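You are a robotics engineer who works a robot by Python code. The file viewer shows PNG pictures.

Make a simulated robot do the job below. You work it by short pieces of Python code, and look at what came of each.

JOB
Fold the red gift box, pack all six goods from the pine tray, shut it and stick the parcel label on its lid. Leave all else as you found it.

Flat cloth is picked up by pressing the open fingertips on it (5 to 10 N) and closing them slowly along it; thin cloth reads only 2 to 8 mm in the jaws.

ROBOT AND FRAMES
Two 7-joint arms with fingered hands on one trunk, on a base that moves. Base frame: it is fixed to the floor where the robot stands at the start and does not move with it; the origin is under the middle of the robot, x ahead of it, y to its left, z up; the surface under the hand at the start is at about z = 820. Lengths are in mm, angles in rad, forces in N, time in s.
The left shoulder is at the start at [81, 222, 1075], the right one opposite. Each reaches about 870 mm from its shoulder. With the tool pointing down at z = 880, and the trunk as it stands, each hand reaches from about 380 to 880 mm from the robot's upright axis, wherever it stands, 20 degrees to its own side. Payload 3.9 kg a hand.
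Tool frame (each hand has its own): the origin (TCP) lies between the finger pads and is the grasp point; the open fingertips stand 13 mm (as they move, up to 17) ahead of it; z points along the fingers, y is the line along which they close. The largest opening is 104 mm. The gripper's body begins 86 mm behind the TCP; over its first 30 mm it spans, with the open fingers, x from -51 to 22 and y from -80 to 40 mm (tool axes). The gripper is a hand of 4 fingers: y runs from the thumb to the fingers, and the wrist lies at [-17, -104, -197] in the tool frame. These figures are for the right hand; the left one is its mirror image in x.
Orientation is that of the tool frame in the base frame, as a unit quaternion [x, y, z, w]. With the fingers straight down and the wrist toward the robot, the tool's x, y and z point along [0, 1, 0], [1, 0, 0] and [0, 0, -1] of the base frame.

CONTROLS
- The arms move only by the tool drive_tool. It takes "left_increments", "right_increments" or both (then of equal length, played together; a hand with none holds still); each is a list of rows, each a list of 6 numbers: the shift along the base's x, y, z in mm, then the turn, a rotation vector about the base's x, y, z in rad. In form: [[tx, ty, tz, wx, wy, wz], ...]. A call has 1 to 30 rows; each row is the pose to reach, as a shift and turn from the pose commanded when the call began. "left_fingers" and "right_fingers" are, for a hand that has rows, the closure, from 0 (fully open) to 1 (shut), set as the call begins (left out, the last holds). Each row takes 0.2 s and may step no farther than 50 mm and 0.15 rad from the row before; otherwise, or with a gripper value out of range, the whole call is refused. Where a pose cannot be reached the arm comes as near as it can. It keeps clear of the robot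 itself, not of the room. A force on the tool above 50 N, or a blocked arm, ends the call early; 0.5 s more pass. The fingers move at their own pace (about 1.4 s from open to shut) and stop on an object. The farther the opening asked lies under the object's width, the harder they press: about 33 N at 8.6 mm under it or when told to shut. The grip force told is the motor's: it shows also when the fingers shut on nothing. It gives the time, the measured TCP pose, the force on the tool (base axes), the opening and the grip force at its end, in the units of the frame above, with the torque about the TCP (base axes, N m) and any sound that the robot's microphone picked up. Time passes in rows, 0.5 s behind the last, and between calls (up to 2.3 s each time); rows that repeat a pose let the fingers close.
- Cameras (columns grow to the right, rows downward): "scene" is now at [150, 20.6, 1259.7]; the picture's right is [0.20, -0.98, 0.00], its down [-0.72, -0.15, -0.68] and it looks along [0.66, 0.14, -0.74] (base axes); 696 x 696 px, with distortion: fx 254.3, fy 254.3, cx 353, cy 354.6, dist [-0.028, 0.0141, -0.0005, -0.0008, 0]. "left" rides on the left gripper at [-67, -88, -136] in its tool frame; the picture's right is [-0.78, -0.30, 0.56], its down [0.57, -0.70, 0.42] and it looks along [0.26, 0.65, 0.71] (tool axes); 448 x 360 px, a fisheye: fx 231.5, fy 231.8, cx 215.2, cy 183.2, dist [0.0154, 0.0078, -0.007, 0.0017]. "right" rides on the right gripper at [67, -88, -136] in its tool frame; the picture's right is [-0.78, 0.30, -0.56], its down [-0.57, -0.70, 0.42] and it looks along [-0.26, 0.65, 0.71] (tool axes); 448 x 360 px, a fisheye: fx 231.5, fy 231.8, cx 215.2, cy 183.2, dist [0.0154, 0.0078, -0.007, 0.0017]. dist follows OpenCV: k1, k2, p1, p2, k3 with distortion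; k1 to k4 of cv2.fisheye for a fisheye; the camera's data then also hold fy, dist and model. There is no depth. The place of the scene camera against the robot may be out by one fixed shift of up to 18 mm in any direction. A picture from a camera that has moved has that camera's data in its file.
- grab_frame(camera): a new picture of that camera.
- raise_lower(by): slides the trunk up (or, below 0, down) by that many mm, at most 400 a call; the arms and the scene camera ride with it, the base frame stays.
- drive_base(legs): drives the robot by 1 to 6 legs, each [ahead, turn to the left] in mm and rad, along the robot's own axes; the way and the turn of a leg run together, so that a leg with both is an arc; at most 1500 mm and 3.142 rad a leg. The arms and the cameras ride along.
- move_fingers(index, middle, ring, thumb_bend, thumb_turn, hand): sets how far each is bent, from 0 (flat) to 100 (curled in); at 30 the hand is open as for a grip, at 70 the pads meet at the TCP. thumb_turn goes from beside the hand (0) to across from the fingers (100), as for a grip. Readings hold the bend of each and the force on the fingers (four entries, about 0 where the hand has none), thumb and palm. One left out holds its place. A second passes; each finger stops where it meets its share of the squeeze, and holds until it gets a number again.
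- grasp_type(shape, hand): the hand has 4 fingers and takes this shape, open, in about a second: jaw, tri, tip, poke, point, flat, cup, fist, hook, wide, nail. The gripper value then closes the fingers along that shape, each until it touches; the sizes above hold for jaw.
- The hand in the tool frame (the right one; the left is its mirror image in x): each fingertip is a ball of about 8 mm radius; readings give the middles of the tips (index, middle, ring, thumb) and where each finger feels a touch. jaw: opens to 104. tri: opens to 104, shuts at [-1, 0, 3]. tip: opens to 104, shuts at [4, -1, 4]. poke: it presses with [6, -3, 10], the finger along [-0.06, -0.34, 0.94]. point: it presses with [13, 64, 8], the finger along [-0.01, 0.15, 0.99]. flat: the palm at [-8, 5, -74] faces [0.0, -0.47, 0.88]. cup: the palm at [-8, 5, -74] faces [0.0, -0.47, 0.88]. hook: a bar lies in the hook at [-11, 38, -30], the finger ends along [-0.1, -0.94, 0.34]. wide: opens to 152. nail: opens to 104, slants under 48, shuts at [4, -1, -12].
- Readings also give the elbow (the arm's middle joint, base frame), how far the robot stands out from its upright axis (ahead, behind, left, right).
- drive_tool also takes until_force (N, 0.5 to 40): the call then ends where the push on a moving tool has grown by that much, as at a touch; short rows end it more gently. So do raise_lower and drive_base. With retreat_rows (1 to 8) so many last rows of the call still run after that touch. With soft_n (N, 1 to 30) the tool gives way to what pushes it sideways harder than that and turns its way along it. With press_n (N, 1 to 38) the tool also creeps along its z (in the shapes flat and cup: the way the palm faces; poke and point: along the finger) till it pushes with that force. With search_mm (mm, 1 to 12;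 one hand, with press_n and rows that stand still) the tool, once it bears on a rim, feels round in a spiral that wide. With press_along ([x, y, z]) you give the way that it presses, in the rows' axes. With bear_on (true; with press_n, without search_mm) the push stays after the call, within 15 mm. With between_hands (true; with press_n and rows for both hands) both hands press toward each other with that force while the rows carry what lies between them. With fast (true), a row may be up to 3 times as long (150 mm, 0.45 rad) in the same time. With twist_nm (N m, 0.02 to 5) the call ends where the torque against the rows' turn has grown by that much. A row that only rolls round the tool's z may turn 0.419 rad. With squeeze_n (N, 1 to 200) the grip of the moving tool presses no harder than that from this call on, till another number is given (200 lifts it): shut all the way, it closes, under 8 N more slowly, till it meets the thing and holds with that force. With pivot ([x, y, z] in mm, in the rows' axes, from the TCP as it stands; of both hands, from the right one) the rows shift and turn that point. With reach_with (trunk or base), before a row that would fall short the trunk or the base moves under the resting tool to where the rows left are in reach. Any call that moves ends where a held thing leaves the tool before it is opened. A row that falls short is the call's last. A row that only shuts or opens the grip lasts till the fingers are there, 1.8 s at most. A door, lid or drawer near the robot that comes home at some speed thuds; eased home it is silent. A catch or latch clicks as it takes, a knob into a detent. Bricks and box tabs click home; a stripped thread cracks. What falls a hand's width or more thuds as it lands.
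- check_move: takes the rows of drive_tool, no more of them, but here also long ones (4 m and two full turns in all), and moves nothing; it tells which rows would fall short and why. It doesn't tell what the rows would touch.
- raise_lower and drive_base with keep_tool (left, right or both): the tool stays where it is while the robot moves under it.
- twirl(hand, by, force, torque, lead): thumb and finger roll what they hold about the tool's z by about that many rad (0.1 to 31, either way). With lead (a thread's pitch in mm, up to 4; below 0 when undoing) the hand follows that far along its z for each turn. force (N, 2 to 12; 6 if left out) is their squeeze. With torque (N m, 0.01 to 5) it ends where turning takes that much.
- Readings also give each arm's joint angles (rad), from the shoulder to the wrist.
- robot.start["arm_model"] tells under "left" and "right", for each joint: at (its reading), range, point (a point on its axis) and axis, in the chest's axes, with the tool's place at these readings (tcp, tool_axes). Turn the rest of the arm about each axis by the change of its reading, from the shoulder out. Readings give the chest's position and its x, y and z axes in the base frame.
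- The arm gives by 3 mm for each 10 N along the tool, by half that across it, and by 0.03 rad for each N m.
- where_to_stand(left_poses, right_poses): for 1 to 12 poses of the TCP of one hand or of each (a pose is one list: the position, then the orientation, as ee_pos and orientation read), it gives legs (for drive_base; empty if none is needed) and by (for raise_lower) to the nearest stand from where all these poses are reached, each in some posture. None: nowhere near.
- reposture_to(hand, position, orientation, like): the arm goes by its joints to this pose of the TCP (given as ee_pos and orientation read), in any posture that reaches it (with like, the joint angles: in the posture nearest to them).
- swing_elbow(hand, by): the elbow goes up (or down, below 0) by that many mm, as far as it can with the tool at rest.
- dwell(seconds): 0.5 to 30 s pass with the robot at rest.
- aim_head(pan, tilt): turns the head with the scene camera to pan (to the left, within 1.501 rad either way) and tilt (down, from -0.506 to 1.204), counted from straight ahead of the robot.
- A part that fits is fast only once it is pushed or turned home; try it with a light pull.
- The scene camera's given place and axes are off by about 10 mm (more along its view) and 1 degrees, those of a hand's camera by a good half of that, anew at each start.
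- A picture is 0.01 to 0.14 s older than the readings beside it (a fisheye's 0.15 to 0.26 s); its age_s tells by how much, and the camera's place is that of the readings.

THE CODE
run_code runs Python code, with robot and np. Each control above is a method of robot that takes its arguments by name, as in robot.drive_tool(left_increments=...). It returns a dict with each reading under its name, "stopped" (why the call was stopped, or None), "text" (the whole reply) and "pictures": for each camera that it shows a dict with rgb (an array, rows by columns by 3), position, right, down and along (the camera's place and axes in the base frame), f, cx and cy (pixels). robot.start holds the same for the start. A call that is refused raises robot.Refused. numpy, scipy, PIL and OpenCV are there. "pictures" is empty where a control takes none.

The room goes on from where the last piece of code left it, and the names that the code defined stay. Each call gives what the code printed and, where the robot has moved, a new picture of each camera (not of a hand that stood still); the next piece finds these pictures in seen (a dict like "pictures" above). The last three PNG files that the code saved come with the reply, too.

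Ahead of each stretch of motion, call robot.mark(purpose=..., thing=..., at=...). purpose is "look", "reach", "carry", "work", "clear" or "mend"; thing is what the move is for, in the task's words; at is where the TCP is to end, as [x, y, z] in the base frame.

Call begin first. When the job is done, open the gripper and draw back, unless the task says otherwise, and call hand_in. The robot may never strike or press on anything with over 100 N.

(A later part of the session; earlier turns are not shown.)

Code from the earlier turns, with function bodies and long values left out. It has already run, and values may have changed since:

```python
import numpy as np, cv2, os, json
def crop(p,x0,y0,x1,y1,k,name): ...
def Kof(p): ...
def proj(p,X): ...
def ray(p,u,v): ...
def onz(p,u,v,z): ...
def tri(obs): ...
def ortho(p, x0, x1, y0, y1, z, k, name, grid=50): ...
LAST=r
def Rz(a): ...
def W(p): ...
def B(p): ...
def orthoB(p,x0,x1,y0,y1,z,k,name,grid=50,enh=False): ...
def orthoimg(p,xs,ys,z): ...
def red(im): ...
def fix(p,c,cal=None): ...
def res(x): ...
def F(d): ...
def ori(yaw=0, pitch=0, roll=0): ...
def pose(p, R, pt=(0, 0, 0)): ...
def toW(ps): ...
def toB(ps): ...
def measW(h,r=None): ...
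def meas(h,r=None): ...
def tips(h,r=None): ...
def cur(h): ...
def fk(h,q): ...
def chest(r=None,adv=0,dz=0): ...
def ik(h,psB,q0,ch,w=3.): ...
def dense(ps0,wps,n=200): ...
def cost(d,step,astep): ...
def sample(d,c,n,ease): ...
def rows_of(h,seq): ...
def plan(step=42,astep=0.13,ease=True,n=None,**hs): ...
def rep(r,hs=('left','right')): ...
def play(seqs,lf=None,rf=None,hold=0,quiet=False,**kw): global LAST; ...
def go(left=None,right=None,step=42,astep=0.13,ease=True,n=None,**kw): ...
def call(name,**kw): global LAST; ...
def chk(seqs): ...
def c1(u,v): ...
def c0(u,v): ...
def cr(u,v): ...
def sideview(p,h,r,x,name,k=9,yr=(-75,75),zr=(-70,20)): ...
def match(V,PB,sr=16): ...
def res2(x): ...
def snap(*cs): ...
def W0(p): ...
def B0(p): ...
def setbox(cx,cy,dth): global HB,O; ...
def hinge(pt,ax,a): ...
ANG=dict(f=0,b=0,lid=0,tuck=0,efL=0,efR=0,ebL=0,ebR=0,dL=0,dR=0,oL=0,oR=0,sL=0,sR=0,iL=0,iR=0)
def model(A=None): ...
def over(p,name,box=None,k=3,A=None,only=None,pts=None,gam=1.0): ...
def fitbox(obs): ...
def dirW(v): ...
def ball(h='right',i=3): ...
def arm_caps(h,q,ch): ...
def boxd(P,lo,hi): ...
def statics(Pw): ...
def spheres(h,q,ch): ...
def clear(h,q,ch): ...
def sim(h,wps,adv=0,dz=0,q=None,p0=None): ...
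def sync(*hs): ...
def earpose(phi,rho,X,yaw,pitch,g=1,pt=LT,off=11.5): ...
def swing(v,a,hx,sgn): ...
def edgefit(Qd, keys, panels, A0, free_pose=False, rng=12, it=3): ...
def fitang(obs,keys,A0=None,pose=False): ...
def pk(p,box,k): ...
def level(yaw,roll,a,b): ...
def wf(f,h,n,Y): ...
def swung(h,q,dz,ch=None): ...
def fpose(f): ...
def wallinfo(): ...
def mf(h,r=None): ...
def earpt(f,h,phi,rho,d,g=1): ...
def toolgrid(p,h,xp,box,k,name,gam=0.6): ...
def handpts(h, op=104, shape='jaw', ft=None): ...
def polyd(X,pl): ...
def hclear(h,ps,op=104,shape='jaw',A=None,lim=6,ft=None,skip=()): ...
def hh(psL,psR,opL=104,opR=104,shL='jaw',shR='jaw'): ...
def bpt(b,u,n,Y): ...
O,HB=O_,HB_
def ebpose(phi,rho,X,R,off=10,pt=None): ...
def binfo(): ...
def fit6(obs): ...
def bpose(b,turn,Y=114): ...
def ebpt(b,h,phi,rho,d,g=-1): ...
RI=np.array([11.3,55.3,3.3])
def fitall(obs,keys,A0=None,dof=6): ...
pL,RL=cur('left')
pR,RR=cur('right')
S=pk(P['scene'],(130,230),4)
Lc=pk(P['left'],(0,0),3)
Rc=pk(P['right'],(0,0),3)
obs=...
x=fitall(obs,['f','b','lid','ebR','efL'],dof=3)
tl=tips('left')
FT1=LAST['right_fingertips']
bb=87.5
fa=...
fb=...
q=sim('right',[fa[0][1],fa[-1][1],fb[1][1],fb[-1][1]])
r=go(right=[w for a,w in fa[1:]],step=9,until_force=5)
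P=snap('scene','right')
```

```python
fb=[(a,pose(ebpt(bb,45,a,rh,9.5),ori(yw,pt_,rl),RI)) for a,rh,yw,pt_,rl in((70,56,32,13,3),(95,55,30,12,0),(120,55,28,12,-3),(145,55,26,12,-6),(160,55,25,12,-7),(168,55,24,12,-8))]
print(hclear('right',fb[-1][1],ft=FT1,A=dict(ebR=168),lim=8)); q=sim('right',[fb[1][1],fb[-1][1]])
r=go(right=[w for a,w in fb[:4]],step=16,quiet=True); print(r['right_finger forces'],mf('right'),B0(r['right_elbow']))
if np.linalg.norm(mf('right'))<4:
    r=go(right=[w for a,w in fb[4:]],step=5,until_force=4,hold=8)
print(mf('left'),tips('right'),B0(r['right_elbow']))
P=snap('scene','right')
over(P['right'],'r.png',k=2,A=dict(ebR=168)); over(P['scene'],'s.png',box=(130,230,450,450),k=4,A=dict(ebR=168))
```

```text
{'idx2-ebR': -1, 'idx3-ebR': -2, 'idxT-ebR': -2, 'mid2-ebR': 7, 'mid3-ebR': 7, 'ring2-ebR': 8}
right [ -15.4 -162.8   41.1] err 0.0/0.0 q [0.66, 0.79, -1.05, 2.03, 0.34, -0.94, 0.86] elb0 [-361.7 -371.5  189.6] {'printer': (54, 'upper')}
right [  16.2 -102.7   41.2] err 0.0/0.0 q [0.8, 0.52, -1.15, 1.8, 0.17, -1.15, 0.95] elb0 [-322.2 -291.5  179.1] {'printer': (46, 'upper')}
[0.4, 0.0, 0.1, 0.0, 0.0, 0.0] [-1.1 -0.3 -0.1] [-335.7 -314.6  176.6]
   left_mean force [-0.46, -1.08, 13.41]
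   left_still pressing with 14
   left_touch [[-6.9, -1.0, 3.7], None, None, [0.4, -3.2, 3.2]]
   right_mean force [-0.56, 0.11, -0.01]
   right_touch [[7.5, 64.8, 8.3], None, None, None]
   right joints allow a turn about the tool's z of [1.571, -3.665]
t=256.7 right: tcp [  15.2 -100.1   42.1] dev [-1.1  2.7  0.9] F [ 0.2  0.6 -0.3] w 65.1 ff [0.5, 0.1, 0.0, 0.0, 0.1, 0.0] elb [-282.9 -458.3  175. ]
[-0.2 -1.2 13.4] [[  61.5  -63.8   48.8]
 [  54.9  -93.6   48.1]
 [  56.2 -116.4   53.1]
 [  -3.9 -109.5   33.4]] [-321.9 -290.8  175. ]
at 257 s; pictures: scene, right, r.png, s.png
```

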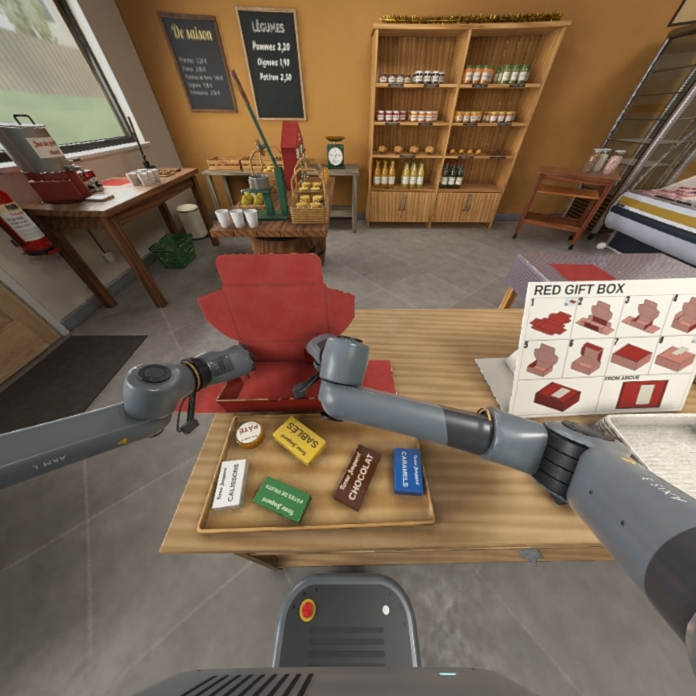

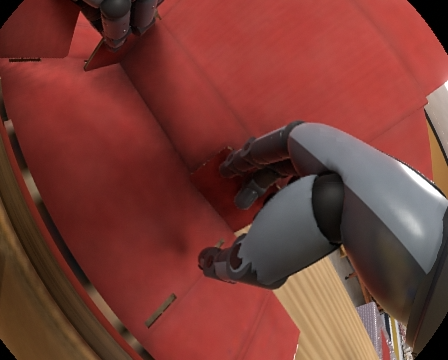

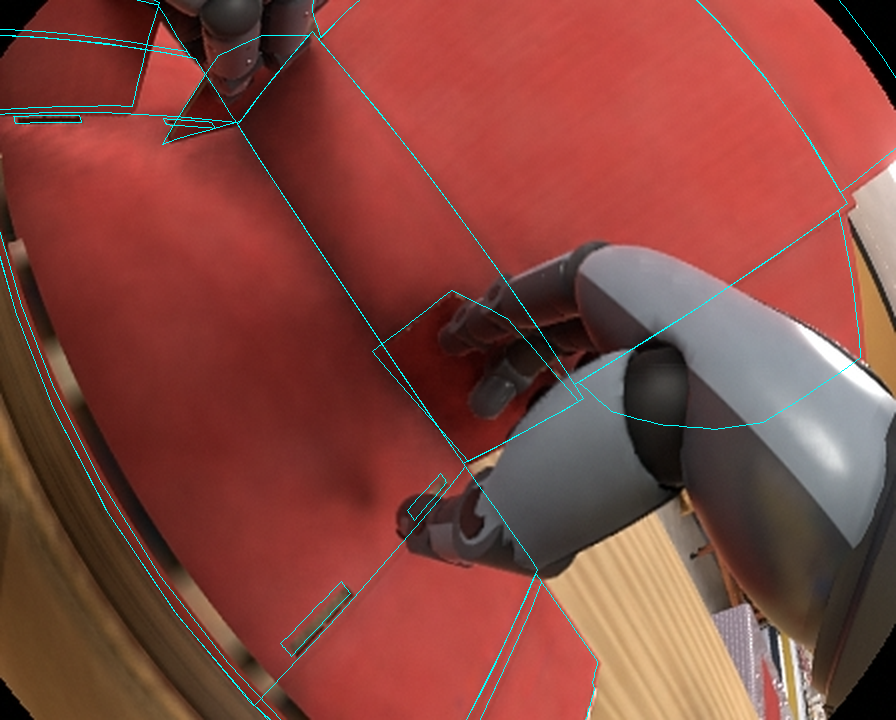

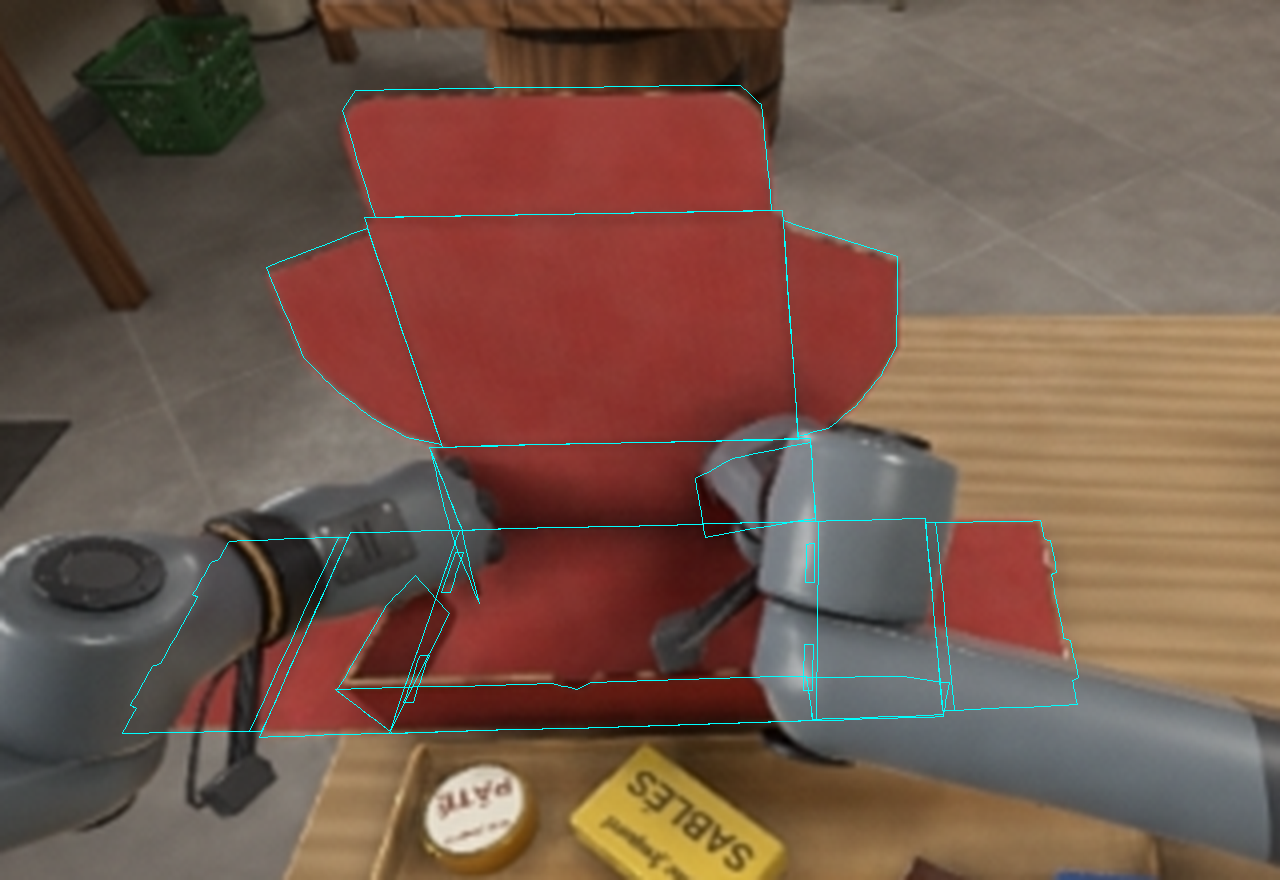

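```python
Rh=ori(94,-10,-20)
def holdpose(phi,rho=54):
    c=ebpt(bb,20,phi,rho,0); hp=pose(c,Rh,(-5,-2,3)); return (hp[0]+[0,0,11-(hp[0]+Rh@RI)[2]],Rh)
hp=holdpose(104); print(hp[0],hp[0]+np.array(FT1)@Rh.T,hclear('right',hp,ft=FT1,A=dict(ebR=104),lim=12))
p,R=cur('right')
up=[(p+[-12,-3,25],R),(p+[-22,-8,62],ori(40,8,-12)),(holdpose(94)[0]+[-8,-6,80],Rh)]
for w in up: print(hclear('right',w,ft=FT1,A=dict(ebR=120),lim=12))
q=sim('right',up+[hp])
robot.mark(purpose='reach',thing='red gift box: hold the base and the right back ear',at=list(map(float,W(hp[0]))))
r=go(right=up,step=25)
P=snap('scene','right')
over(P['right'],'r.png',k=3,A=dict(ebR=95)); over(P['scene'],'s.png',box=(130,230,450,450),k=4,A=dict(ebR=95))
```

```text
[  22.8 -105.8   26.9] [[  11.7  -49.7   11.4]
 [  34.1  -67.2   21. ]
 [  53.3  -72.7   33.1]
 [  24.  -128.2   27. ]] {'idx2-base': 12, 'idx3-base': 5, 'idxT-base': -1, 'midT-base': 10, 'thT-ebR': 11}
{'mid2-ebR': 4, 'mid3-ebR': -2, 'midT-ebR': -8, 'ring2-ebR': 12, 'ring3-ebR': 10, 'ringT-ebR': 11}
{}
{}
right [   4.2 -105.7   66.2] err 0.0/0.0 q [0.8, 0.54, -1.12, 1.89, 0.2, -1.22, 0.93] elb0 [-322.5 -297.5  183.2] {'printer': (58, 'upper')}
right [  -5.8 -110.7  103.2] err 0.0/0.0 q [0.89, 0.65, -1.08, 1.99, 0.47, -1.17, 0.65] elb0 [-307.4 -319.   219.2] {}
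right [  13.3 -121.1  106.9] err 0.0/0.0 q [1.15, 0.7, -1.1, 1.8, 1.22, -1.07, -0.48] elb0 [-275.4 -311.4  287.9] {}
right [  22.8 -105.8   26.9] err 0.0/0.0 q [1.07, 0.59, -1.2, 1.65, 1.12, -0.95, -0.51] elb0 [-278.8 -288.3  253.6] {}
   left_still pressing with 14
   left_touch [[-6.4, -1.5, 3.7], None, None, [-0.4, -3.0, 2.7]]
   right joints allow a turn about the tool's z of [2.618, -2.793]
t=259.5 right: tcp [  11.1 -119.4  107.2] dev [-2.3  1.8  0.3] F [0.2 0.3 0.2] w 65.6 ff [0.1, 0.0, 0.0, 0.0, 0.0, 0.0] elb [-233.4 -480.6  297.8]
at 259 s; pictures: scene, right, r.png, s.png
```

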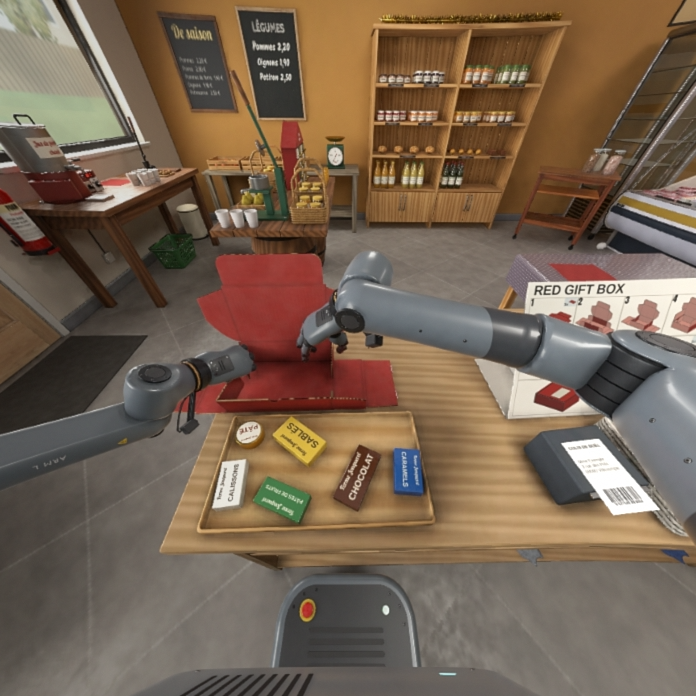

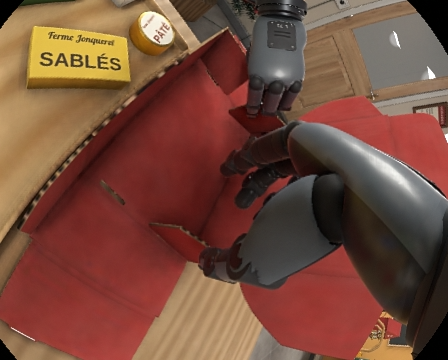

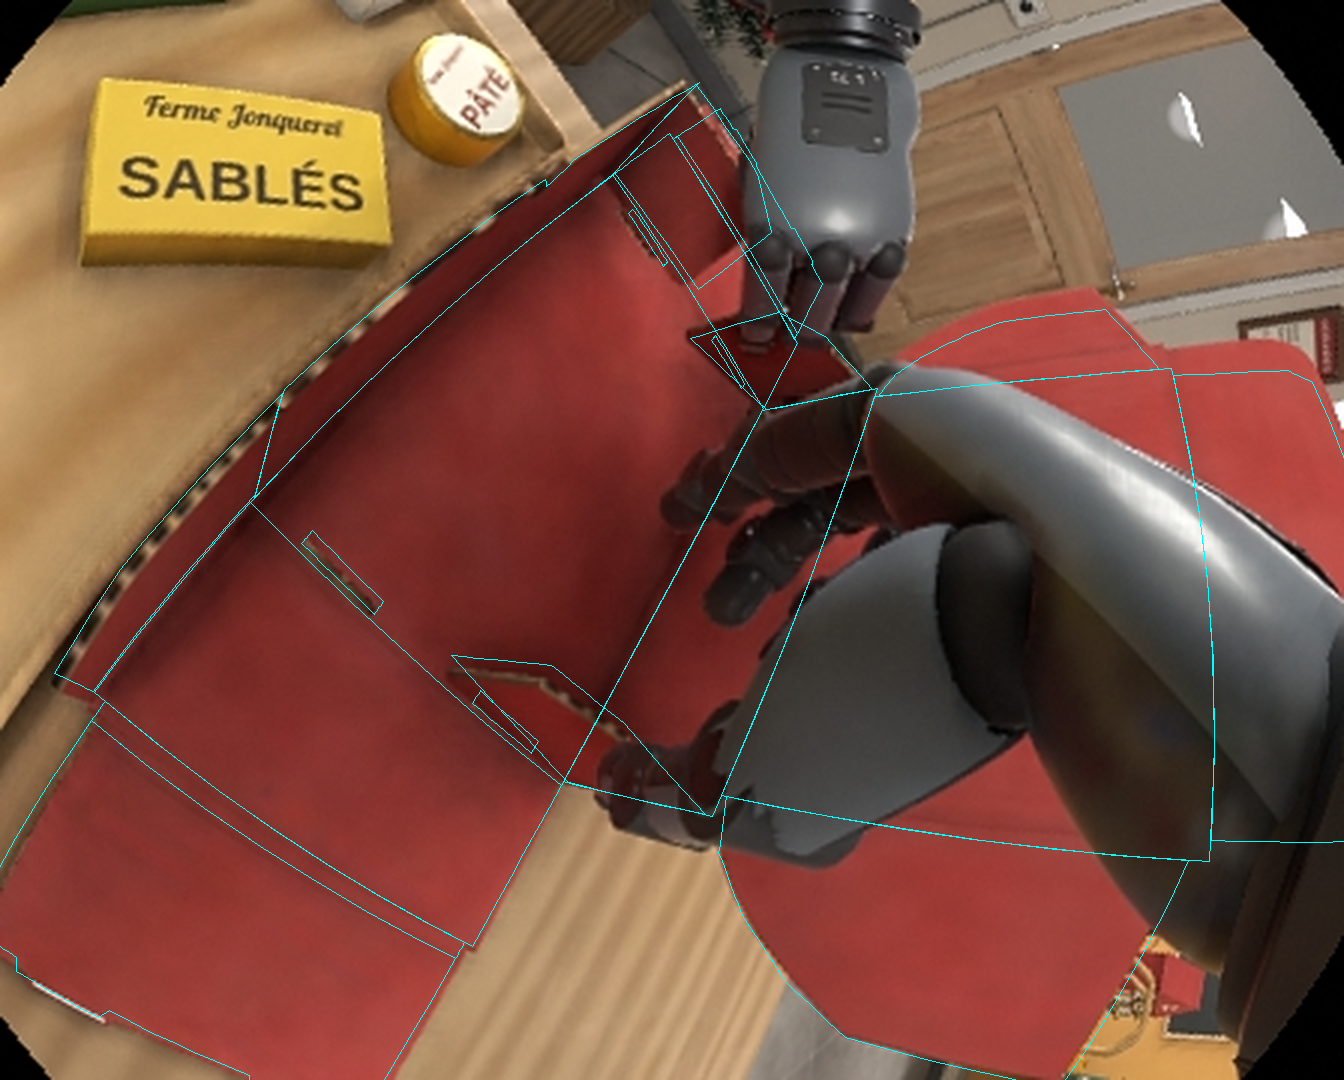

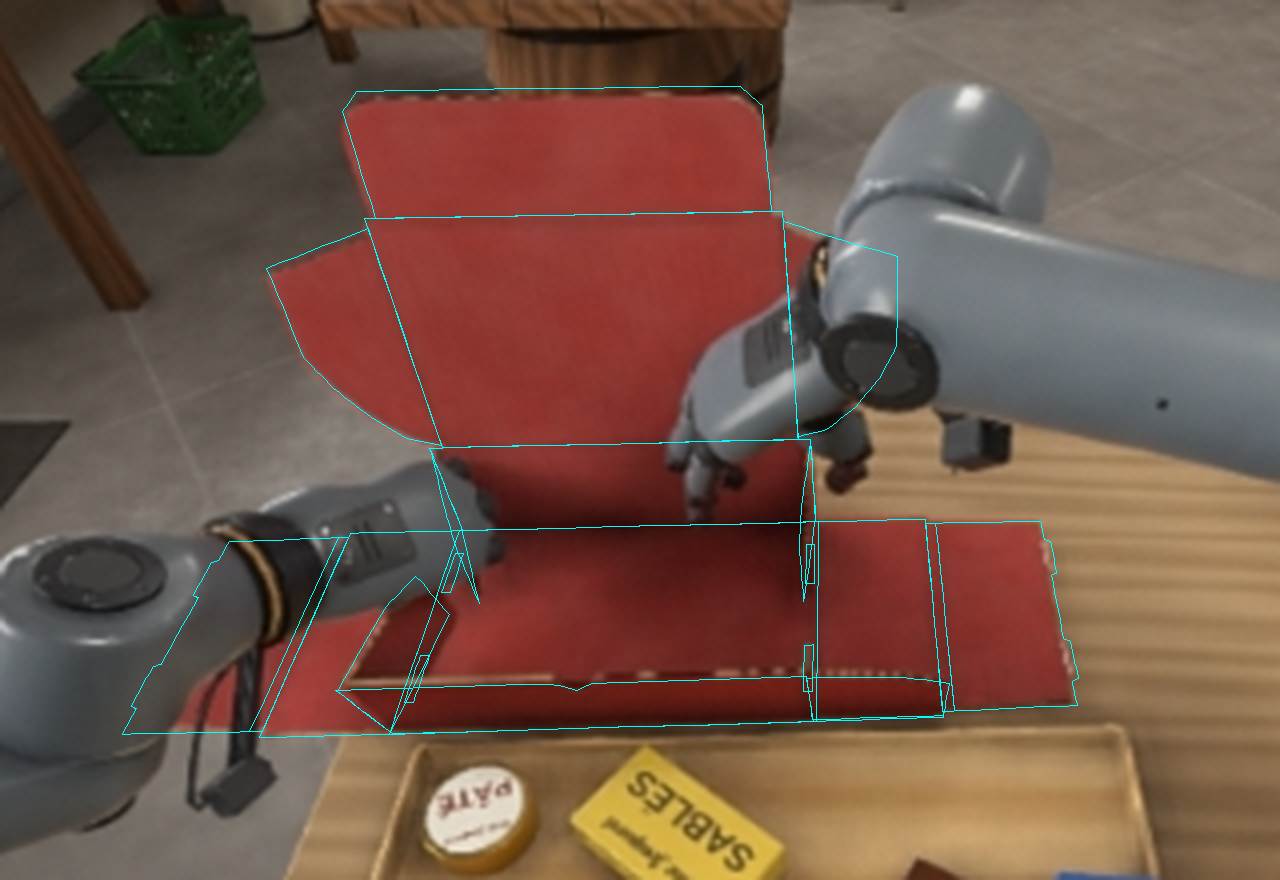

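```python
ANG['ebR']=91
hp2=(hp[0]+[1,6,0],Rh)
r=go(right=[(hp[0]+[-3,-12,45],Rh),(hp[0]+[0,-8,18],Rh),(hp2[0]+[0,0,2],Rh)],step=16,quiet=True)
r=play({'right':[cur('right')]*7},press_n=13,press_along=[0,0,-1],bear_on=True)
print(tips('right'),r['right_fingertips'],mf('left'))
P=snap('scene','right')
over(P['right'],'r.png',k=3,A=dict(ebR=100))
```

```text
left_mean force [-1.07, -0.3, 11.18]
   left_still pressing with 14
   left_touch [[-7.0, 0.0, 4.6], None, None, [-0.1, -2.4, 2.2]]
   right_mean force [-0.98, -2.24, 9.91]
   right_still pressing with 13
   right_touch [[16.7, 64.1, 8.2], None, None, None]
   right joints allow a turn about the tool's z of [2.443, -1.745]
t=263.4 right: tcp [ 21.6 -97.5  25.6] dev [0. 0. 0.] F [-1.3 -2.5 10.4] w 65.1 ff [11.6, 0.0, 0.0, 0.0, 0.2, 0.1] elb [-234.8 -456.7  258.4]
[[  10.1  -41.6    9.8]
 [  33.   -58.8   20.6]
 [  52.1  -64.5   32.7]
 [  22.9 -120.5   24.8]] [[13.0, 57.7, 3.4], [-11.1, 39.0, 3.7], [-32.9, 31.4, 0.0], [0.4, -22.6, 4.1]] [-1.  -0.6 11.2]
at 263 s; pictures: scene, right, left, r.png
```

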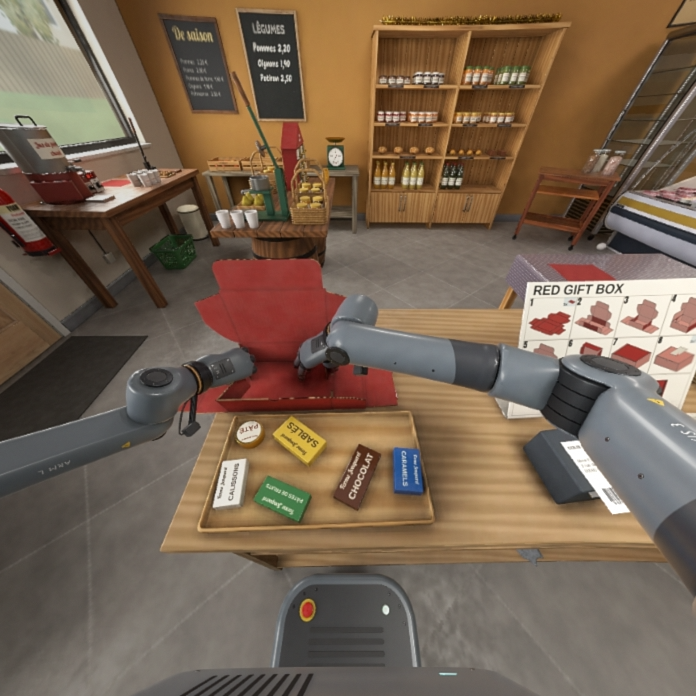

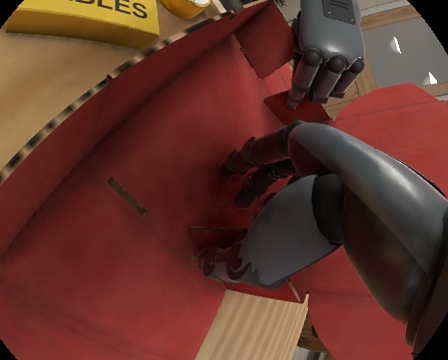

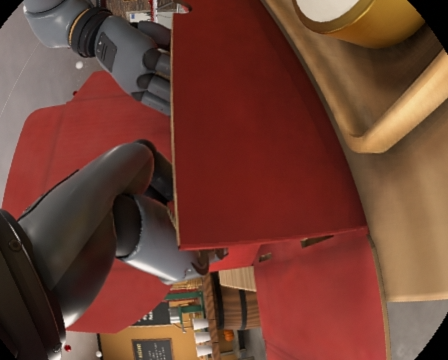

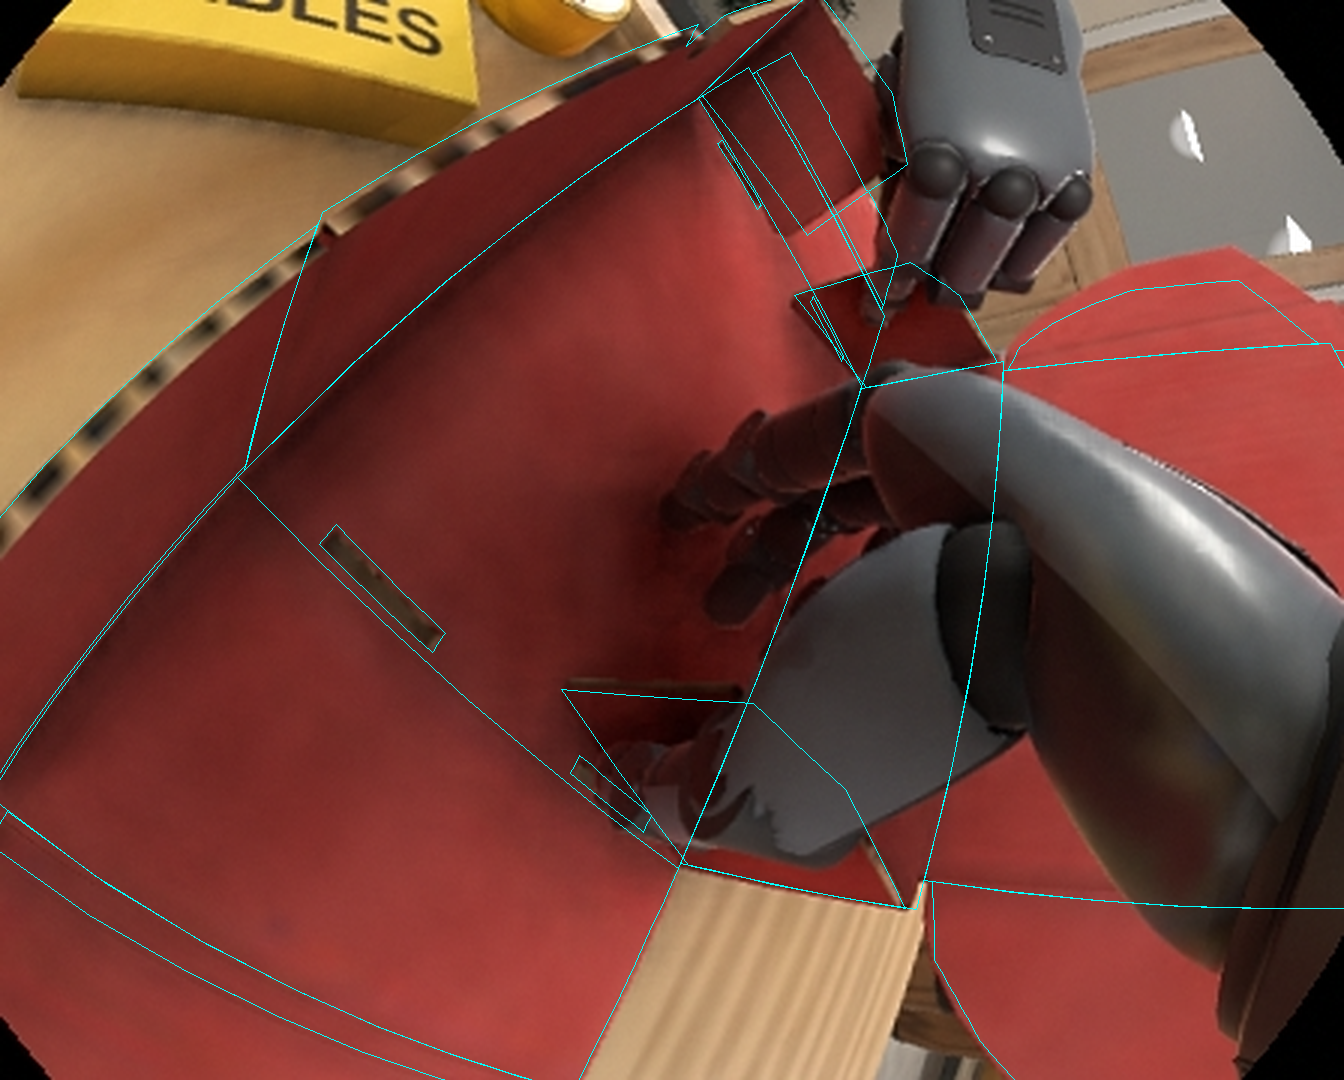

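```python
print(meas('left')[0],tips('left'),LAST['left_finger forces'],LAST['left_touch'])
over(P['scene'],'s.png',box=(160,230,450,450),k=4,A=dict(ebR=101,b=91,lid=0,f=80))
over(P['right'],'r.png',k=3,A=dict(ebR=101,b=91,lid=0,f=80))
```

```text
[29.  96.  45.3] [[ 28.5  92.1  37.2]
 [ -9.1  91.9  90.4]
 [ -4.   99.5 109. ]
 [ 28.5 103.9  43.1]] [22.8, 0.1, 0.0, 0.0, 24.9, 0.1] [[-7.0, 0.0, 4.6], None, None, [-0.1, -2.4, 2.2]]
at 263 s; pictures: s.png, r.png
```

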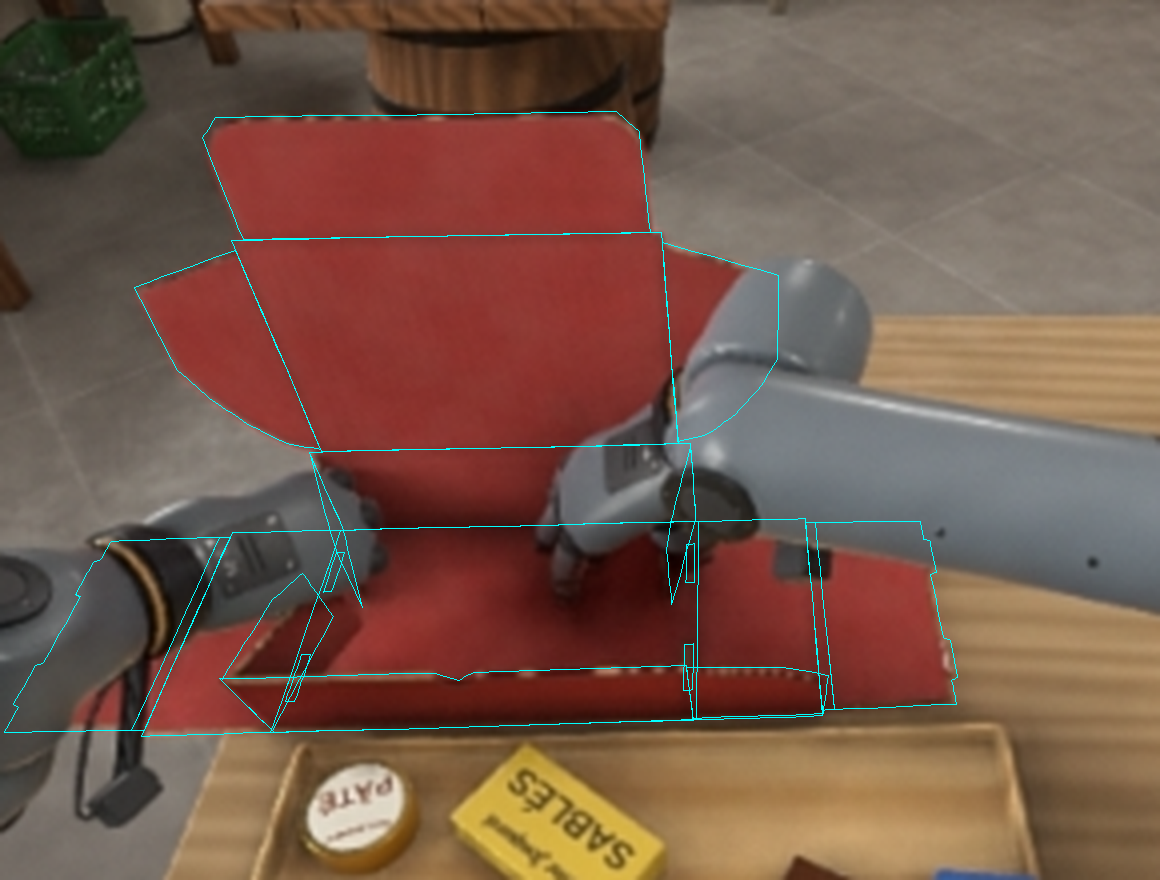

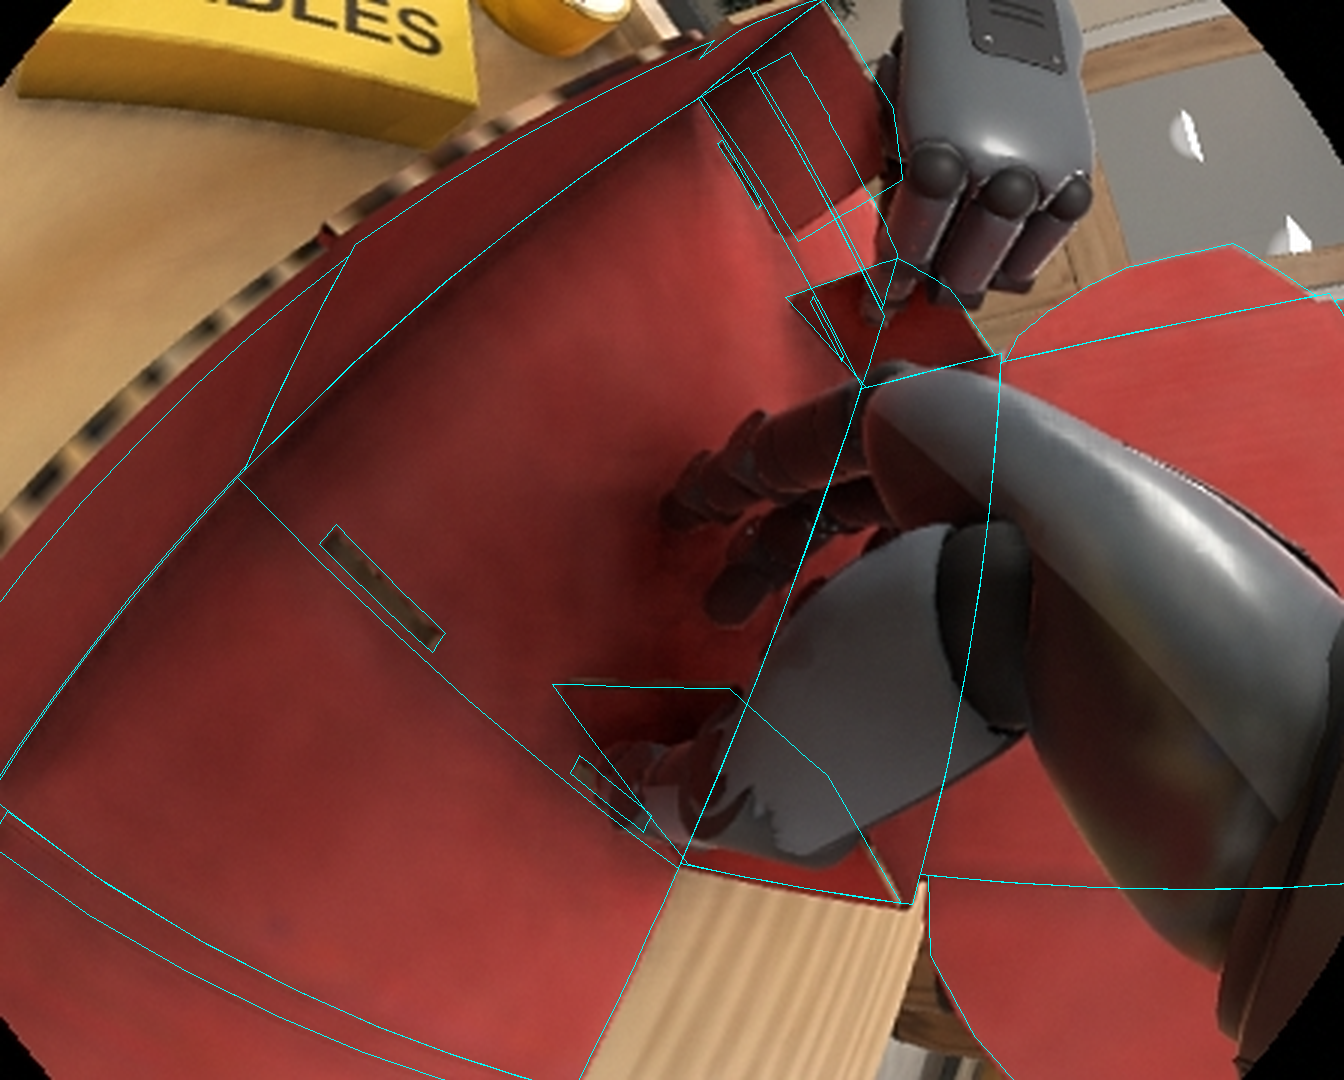

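```python
sync('left'); pL,RL=cur('left')
robot.mark(purpose='work',thing='red gift box: hand the back wall over to the right hand',at=list(map(float,W(cur('right')[0]))))
r=go(left=[(pL+[3,0,8],RL)],step=4); print(tips('left'))
r=call('move_fingers',hand='right',middle=78,thumb_bend=70); rep(r,['right']); print(r['right_bend'],tips('right'))
P=snap('scene','right')
over(P['scene'],'s.png',box=(160,230,450,450),k=4,A=dict(ebR=101,b=87,lid=0,f=77))
over(P['right'],'r.png',k=3,A=dict(ebR=101,b=87,lid=0,f=77))
```

```text
left_touch [[-7.6, 0.3, 3.2], None, None, [-1.0, -1.8, 3.2]]
   right_still pressing with 13
   right_touch [[16.8, 63.9, 8.1], None, None, None]
   left joints allow a turn about the tool's z of [0.349, -2.094]
t=264.6 left: tcp [32.7 95.  50.7] dev [ 0.7 -1.  -2.6] F [-2.8 -0.5  6.2] w 0.0 ff [21.6, 0.0, 0.0, 0.1, 22.9, 0.0] elb [-403.3  354.7  281.2]
[[ 32.3  91.1  42.6]
 [ -5.4  90.7  95.8]
 [ -0.2  98.3 114.4]
 [ 32.2 102.8  48.5]]
   left_mean force [-2.24, 0.32, 6.16]
   left_touch [[-7.3, 0.4, 3.1], None, None, [-1.2, -1.4, 3.6]]
   right_mean force [-1.45, -3.25, 13.43]
   right_touch [[16.6, 64.3, 8.2], [-7.6, -1.7, -3.0], None, [-2.9, -3.2, 3.9]]
t=265.9 right: tcp [ 21.9 -97.2  25.4] dev [ 0.3  0.4 -0.2] F [-0.7 -3.6 13.5] w 53.5 ff [13.7, 1.8, 0.1, 0.0, 1.9, 0.0] elb [-235.9 -456.2  258. ]
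[33.0, 74.0, 52.0, 71.0, 100.0] [[  10.2  -41.2    9.8]
 [  30.5  -91.7   34.2]
 [  52.4  -64.1   32.4]
 [  22.9 -107.3   24.4]]
at 266 s; pictures: scene, right, left, s.png, r.png
```

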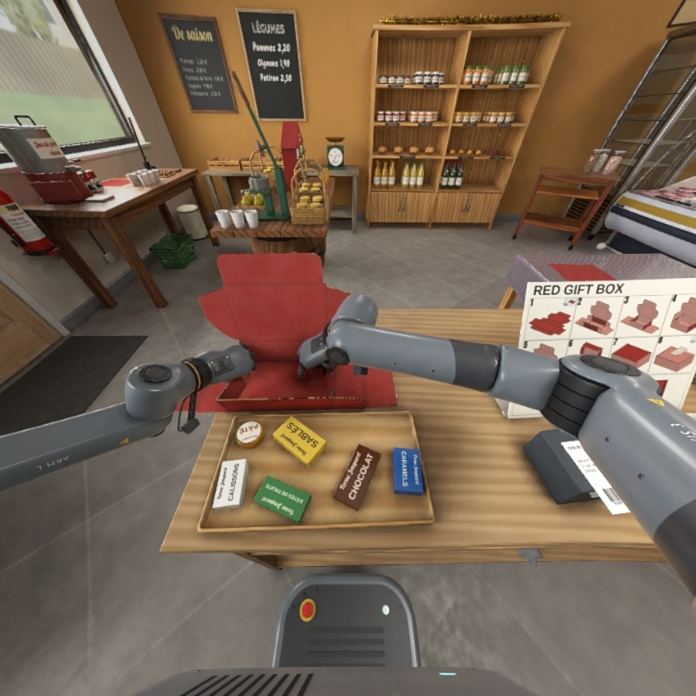

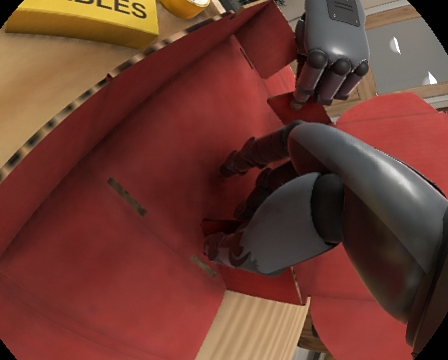

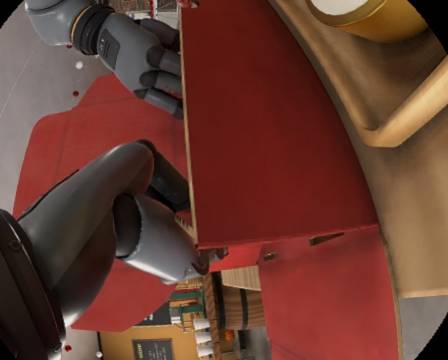

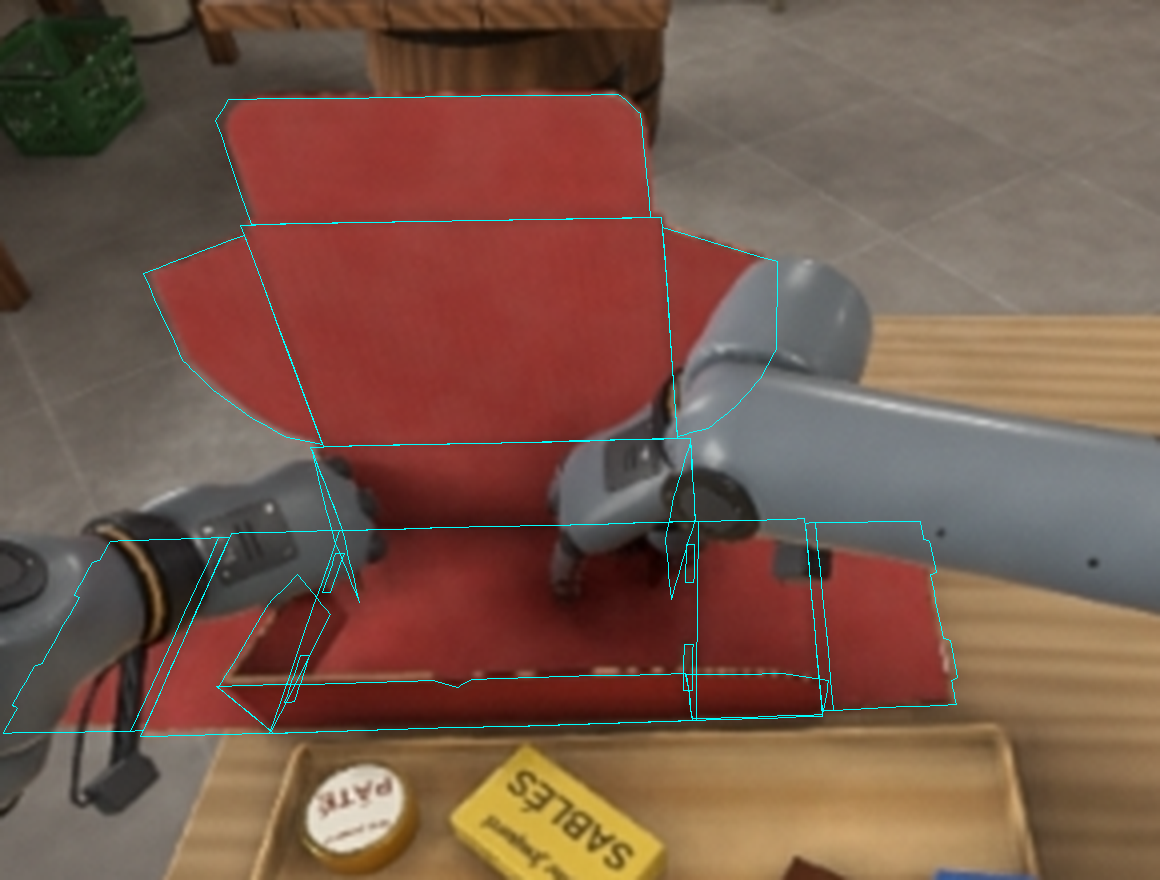

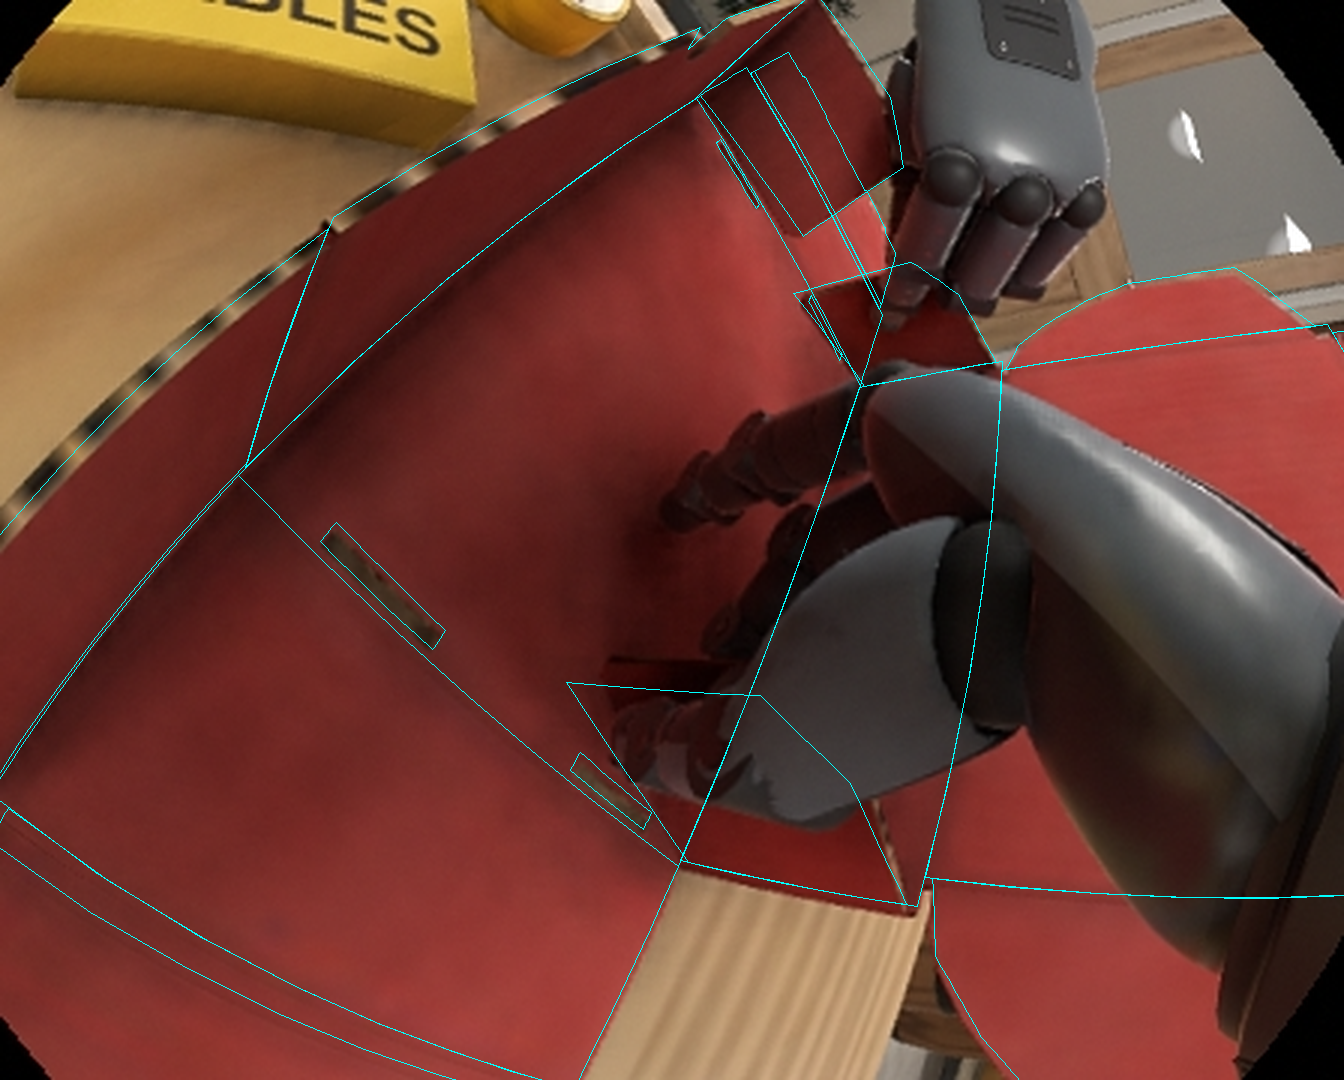

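```python
r=call('dwell',seconds=0.6); rep(r); print(r['right_bend'],tips('right'),r['right_fingertips'])
```

```text
left_mean force [-2.23, 0.83, 6.35]
   left_touch [[-7.0, 0.4, 2.8], None, None, [0.2, -1.8, 3.0]]
   right_mean force [-1.28, -3.33, 13.13]
   right_touch [[16.9, 64.1, 7.6], [-7.2, -3.6, -1.1], None, [-1.8, -5.5, 4.1]]
t=266.8 left: tcp [32.8 95.3 50.9] dev [ 0.8 -0.7 -2.4] F [-2.7  0.6  6.7] w 0.0 ff [21.7, 0.1, 0.1, 0.1, 22.7, 0.0] elb [-403.3  354.7  281.2]
t=266.8 right: tcp [ 22.  -97.1  25.3] dev [ 0.4  0.4 -0.3] F [-0.3 -4.4 12.8] w 54.8 ff [14.3, 10.2, 0.0, 0.0, 10.3, 0.1] elb [-235.9 -456.2  258. ]
[33.0, 75.0, 52.0, 69.0, 100.0] [[  10.3  -41.2    9.7]
 [  30.2  -93.3   35.2]
 [  52.5  -64.1   32.3]
 [  22.2 -108.4   24.1]] [[13.0, 57.7, 3.4], [-11.3, 2.3, -6.8], [-32.9, 31.4, 0.0], [0.9, -11.0, 2.6]]
at 267 s; pictures: scene
```

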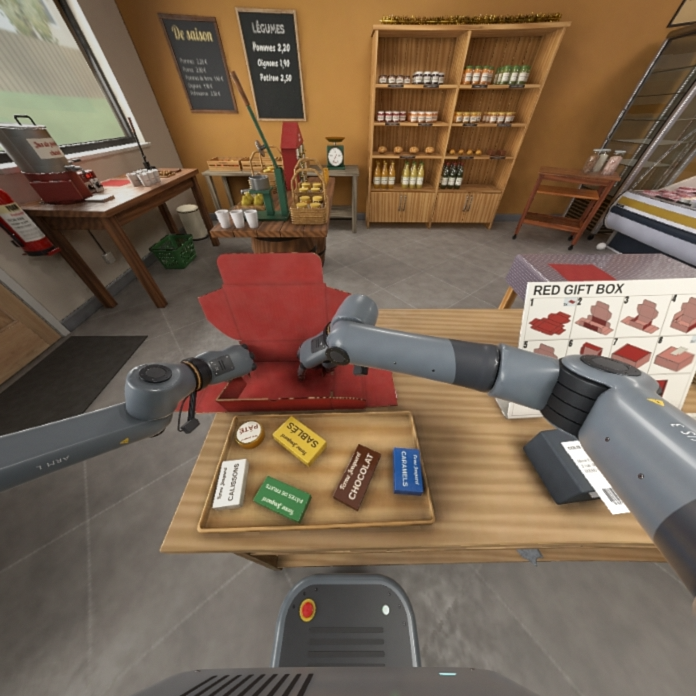

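```python
sync('right')
r=play({'right':[cur('right')]*2},press_n=15,press_along=[0,0,-1],bear_on=True,quiet=True)
sync('left'); pL,RL=cur('left')
w=[(pL+[0,3,28],RL),(pL+[-6,12,72],RL),(np.array([-50,215,135.]),ori(-55,22,20)),(np.array([-130,275,95.]),ori(-38,36,0))]
sim('left',w[1:])
robot.mark(purpose='reach',thing='red gift box: left side flap',at=list(map(float,W([-90,280,-70]))))
r=play({'left':[(pL,RL)]*2+plan(step=26,left=w)['left']},lf=0.62)
print(tips('right'),r['right_finger forces'],mf('right'))
r=call('move_fingers',hand='left',index=20,middle=20,ring=20,thumb_bend=70,thumb_turn=100); print(r['left_fingertips'],r['left_bend'])
P=snap()
ANG.update(ebR=109,b=85,lid=0,f=75,ebL=92,efL=103)
over(P['scene'],'s.png',box=(130,230,450,450),k=4)
over(P['right'],'r.png',k=3)
over(P['left'],'l.png',k=2)
```

```text
left [ 26.7 107.4 123. ] err 0.0/0.0 q [0.45, 1.61, -0.94, 2.05, -0.41, -0.15, 0.89] elb0 [-524.4  518.9  354.7] {'goods': (57, 'cam')}
left [-50. 215. 135.] err 0.1/0.2 q [-0.63, 1.64, 0.16, 1.85, -0.24, 0.53, 1.12] elb0 [-615.9  519.1  371.9] {}
left [-130.  275.   95.] err 0.0/0.0 q [-0.87, 1.27, 0.27, 1.83, -0.13, 0.69, 1.14] elb0 [-708.1  492.7  308.9] {}
   right_still pressing with 15
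   right_touch [[17.3, 63.3, 7.9], [-7.0, -4.2, -0.2], None, [-1.8, -5.8, 3.3]]
   left joints allow a turn about the tool's z of [5.061, -3.142]
t=273.0 left: tcp [-129.3  275.8   91.5] dev [ 0.7  0.8 -3.5] F [ 0.3  0.5 -0.3] w 40.7 ff [0.0, 0.0, 0.0, 0.0, 0.0, 0.1] elb [-594.1  358.4  311.2]
[[  12.1  -41.5   12.1]
 [  32.   -93.    35.9]
 [  54.1  -63.7   32.9]
 [  24.1 -108.1   24.8]] [13.6, 11.0, 0.1, 0.1, 11.0, 0.0] [ 0.5 -3.9 15.2]
[[-14.3, 72.6, -4.0], [10.6, 29.9, -8.8], [32.0, 20.5, -15.5], [0.3, -8.4, 2.4]] [20.0, 60.0, 70.0, 72.0, 100.0]
at 275 s; pictures: scene, left, s.png, r.png, l.png
```

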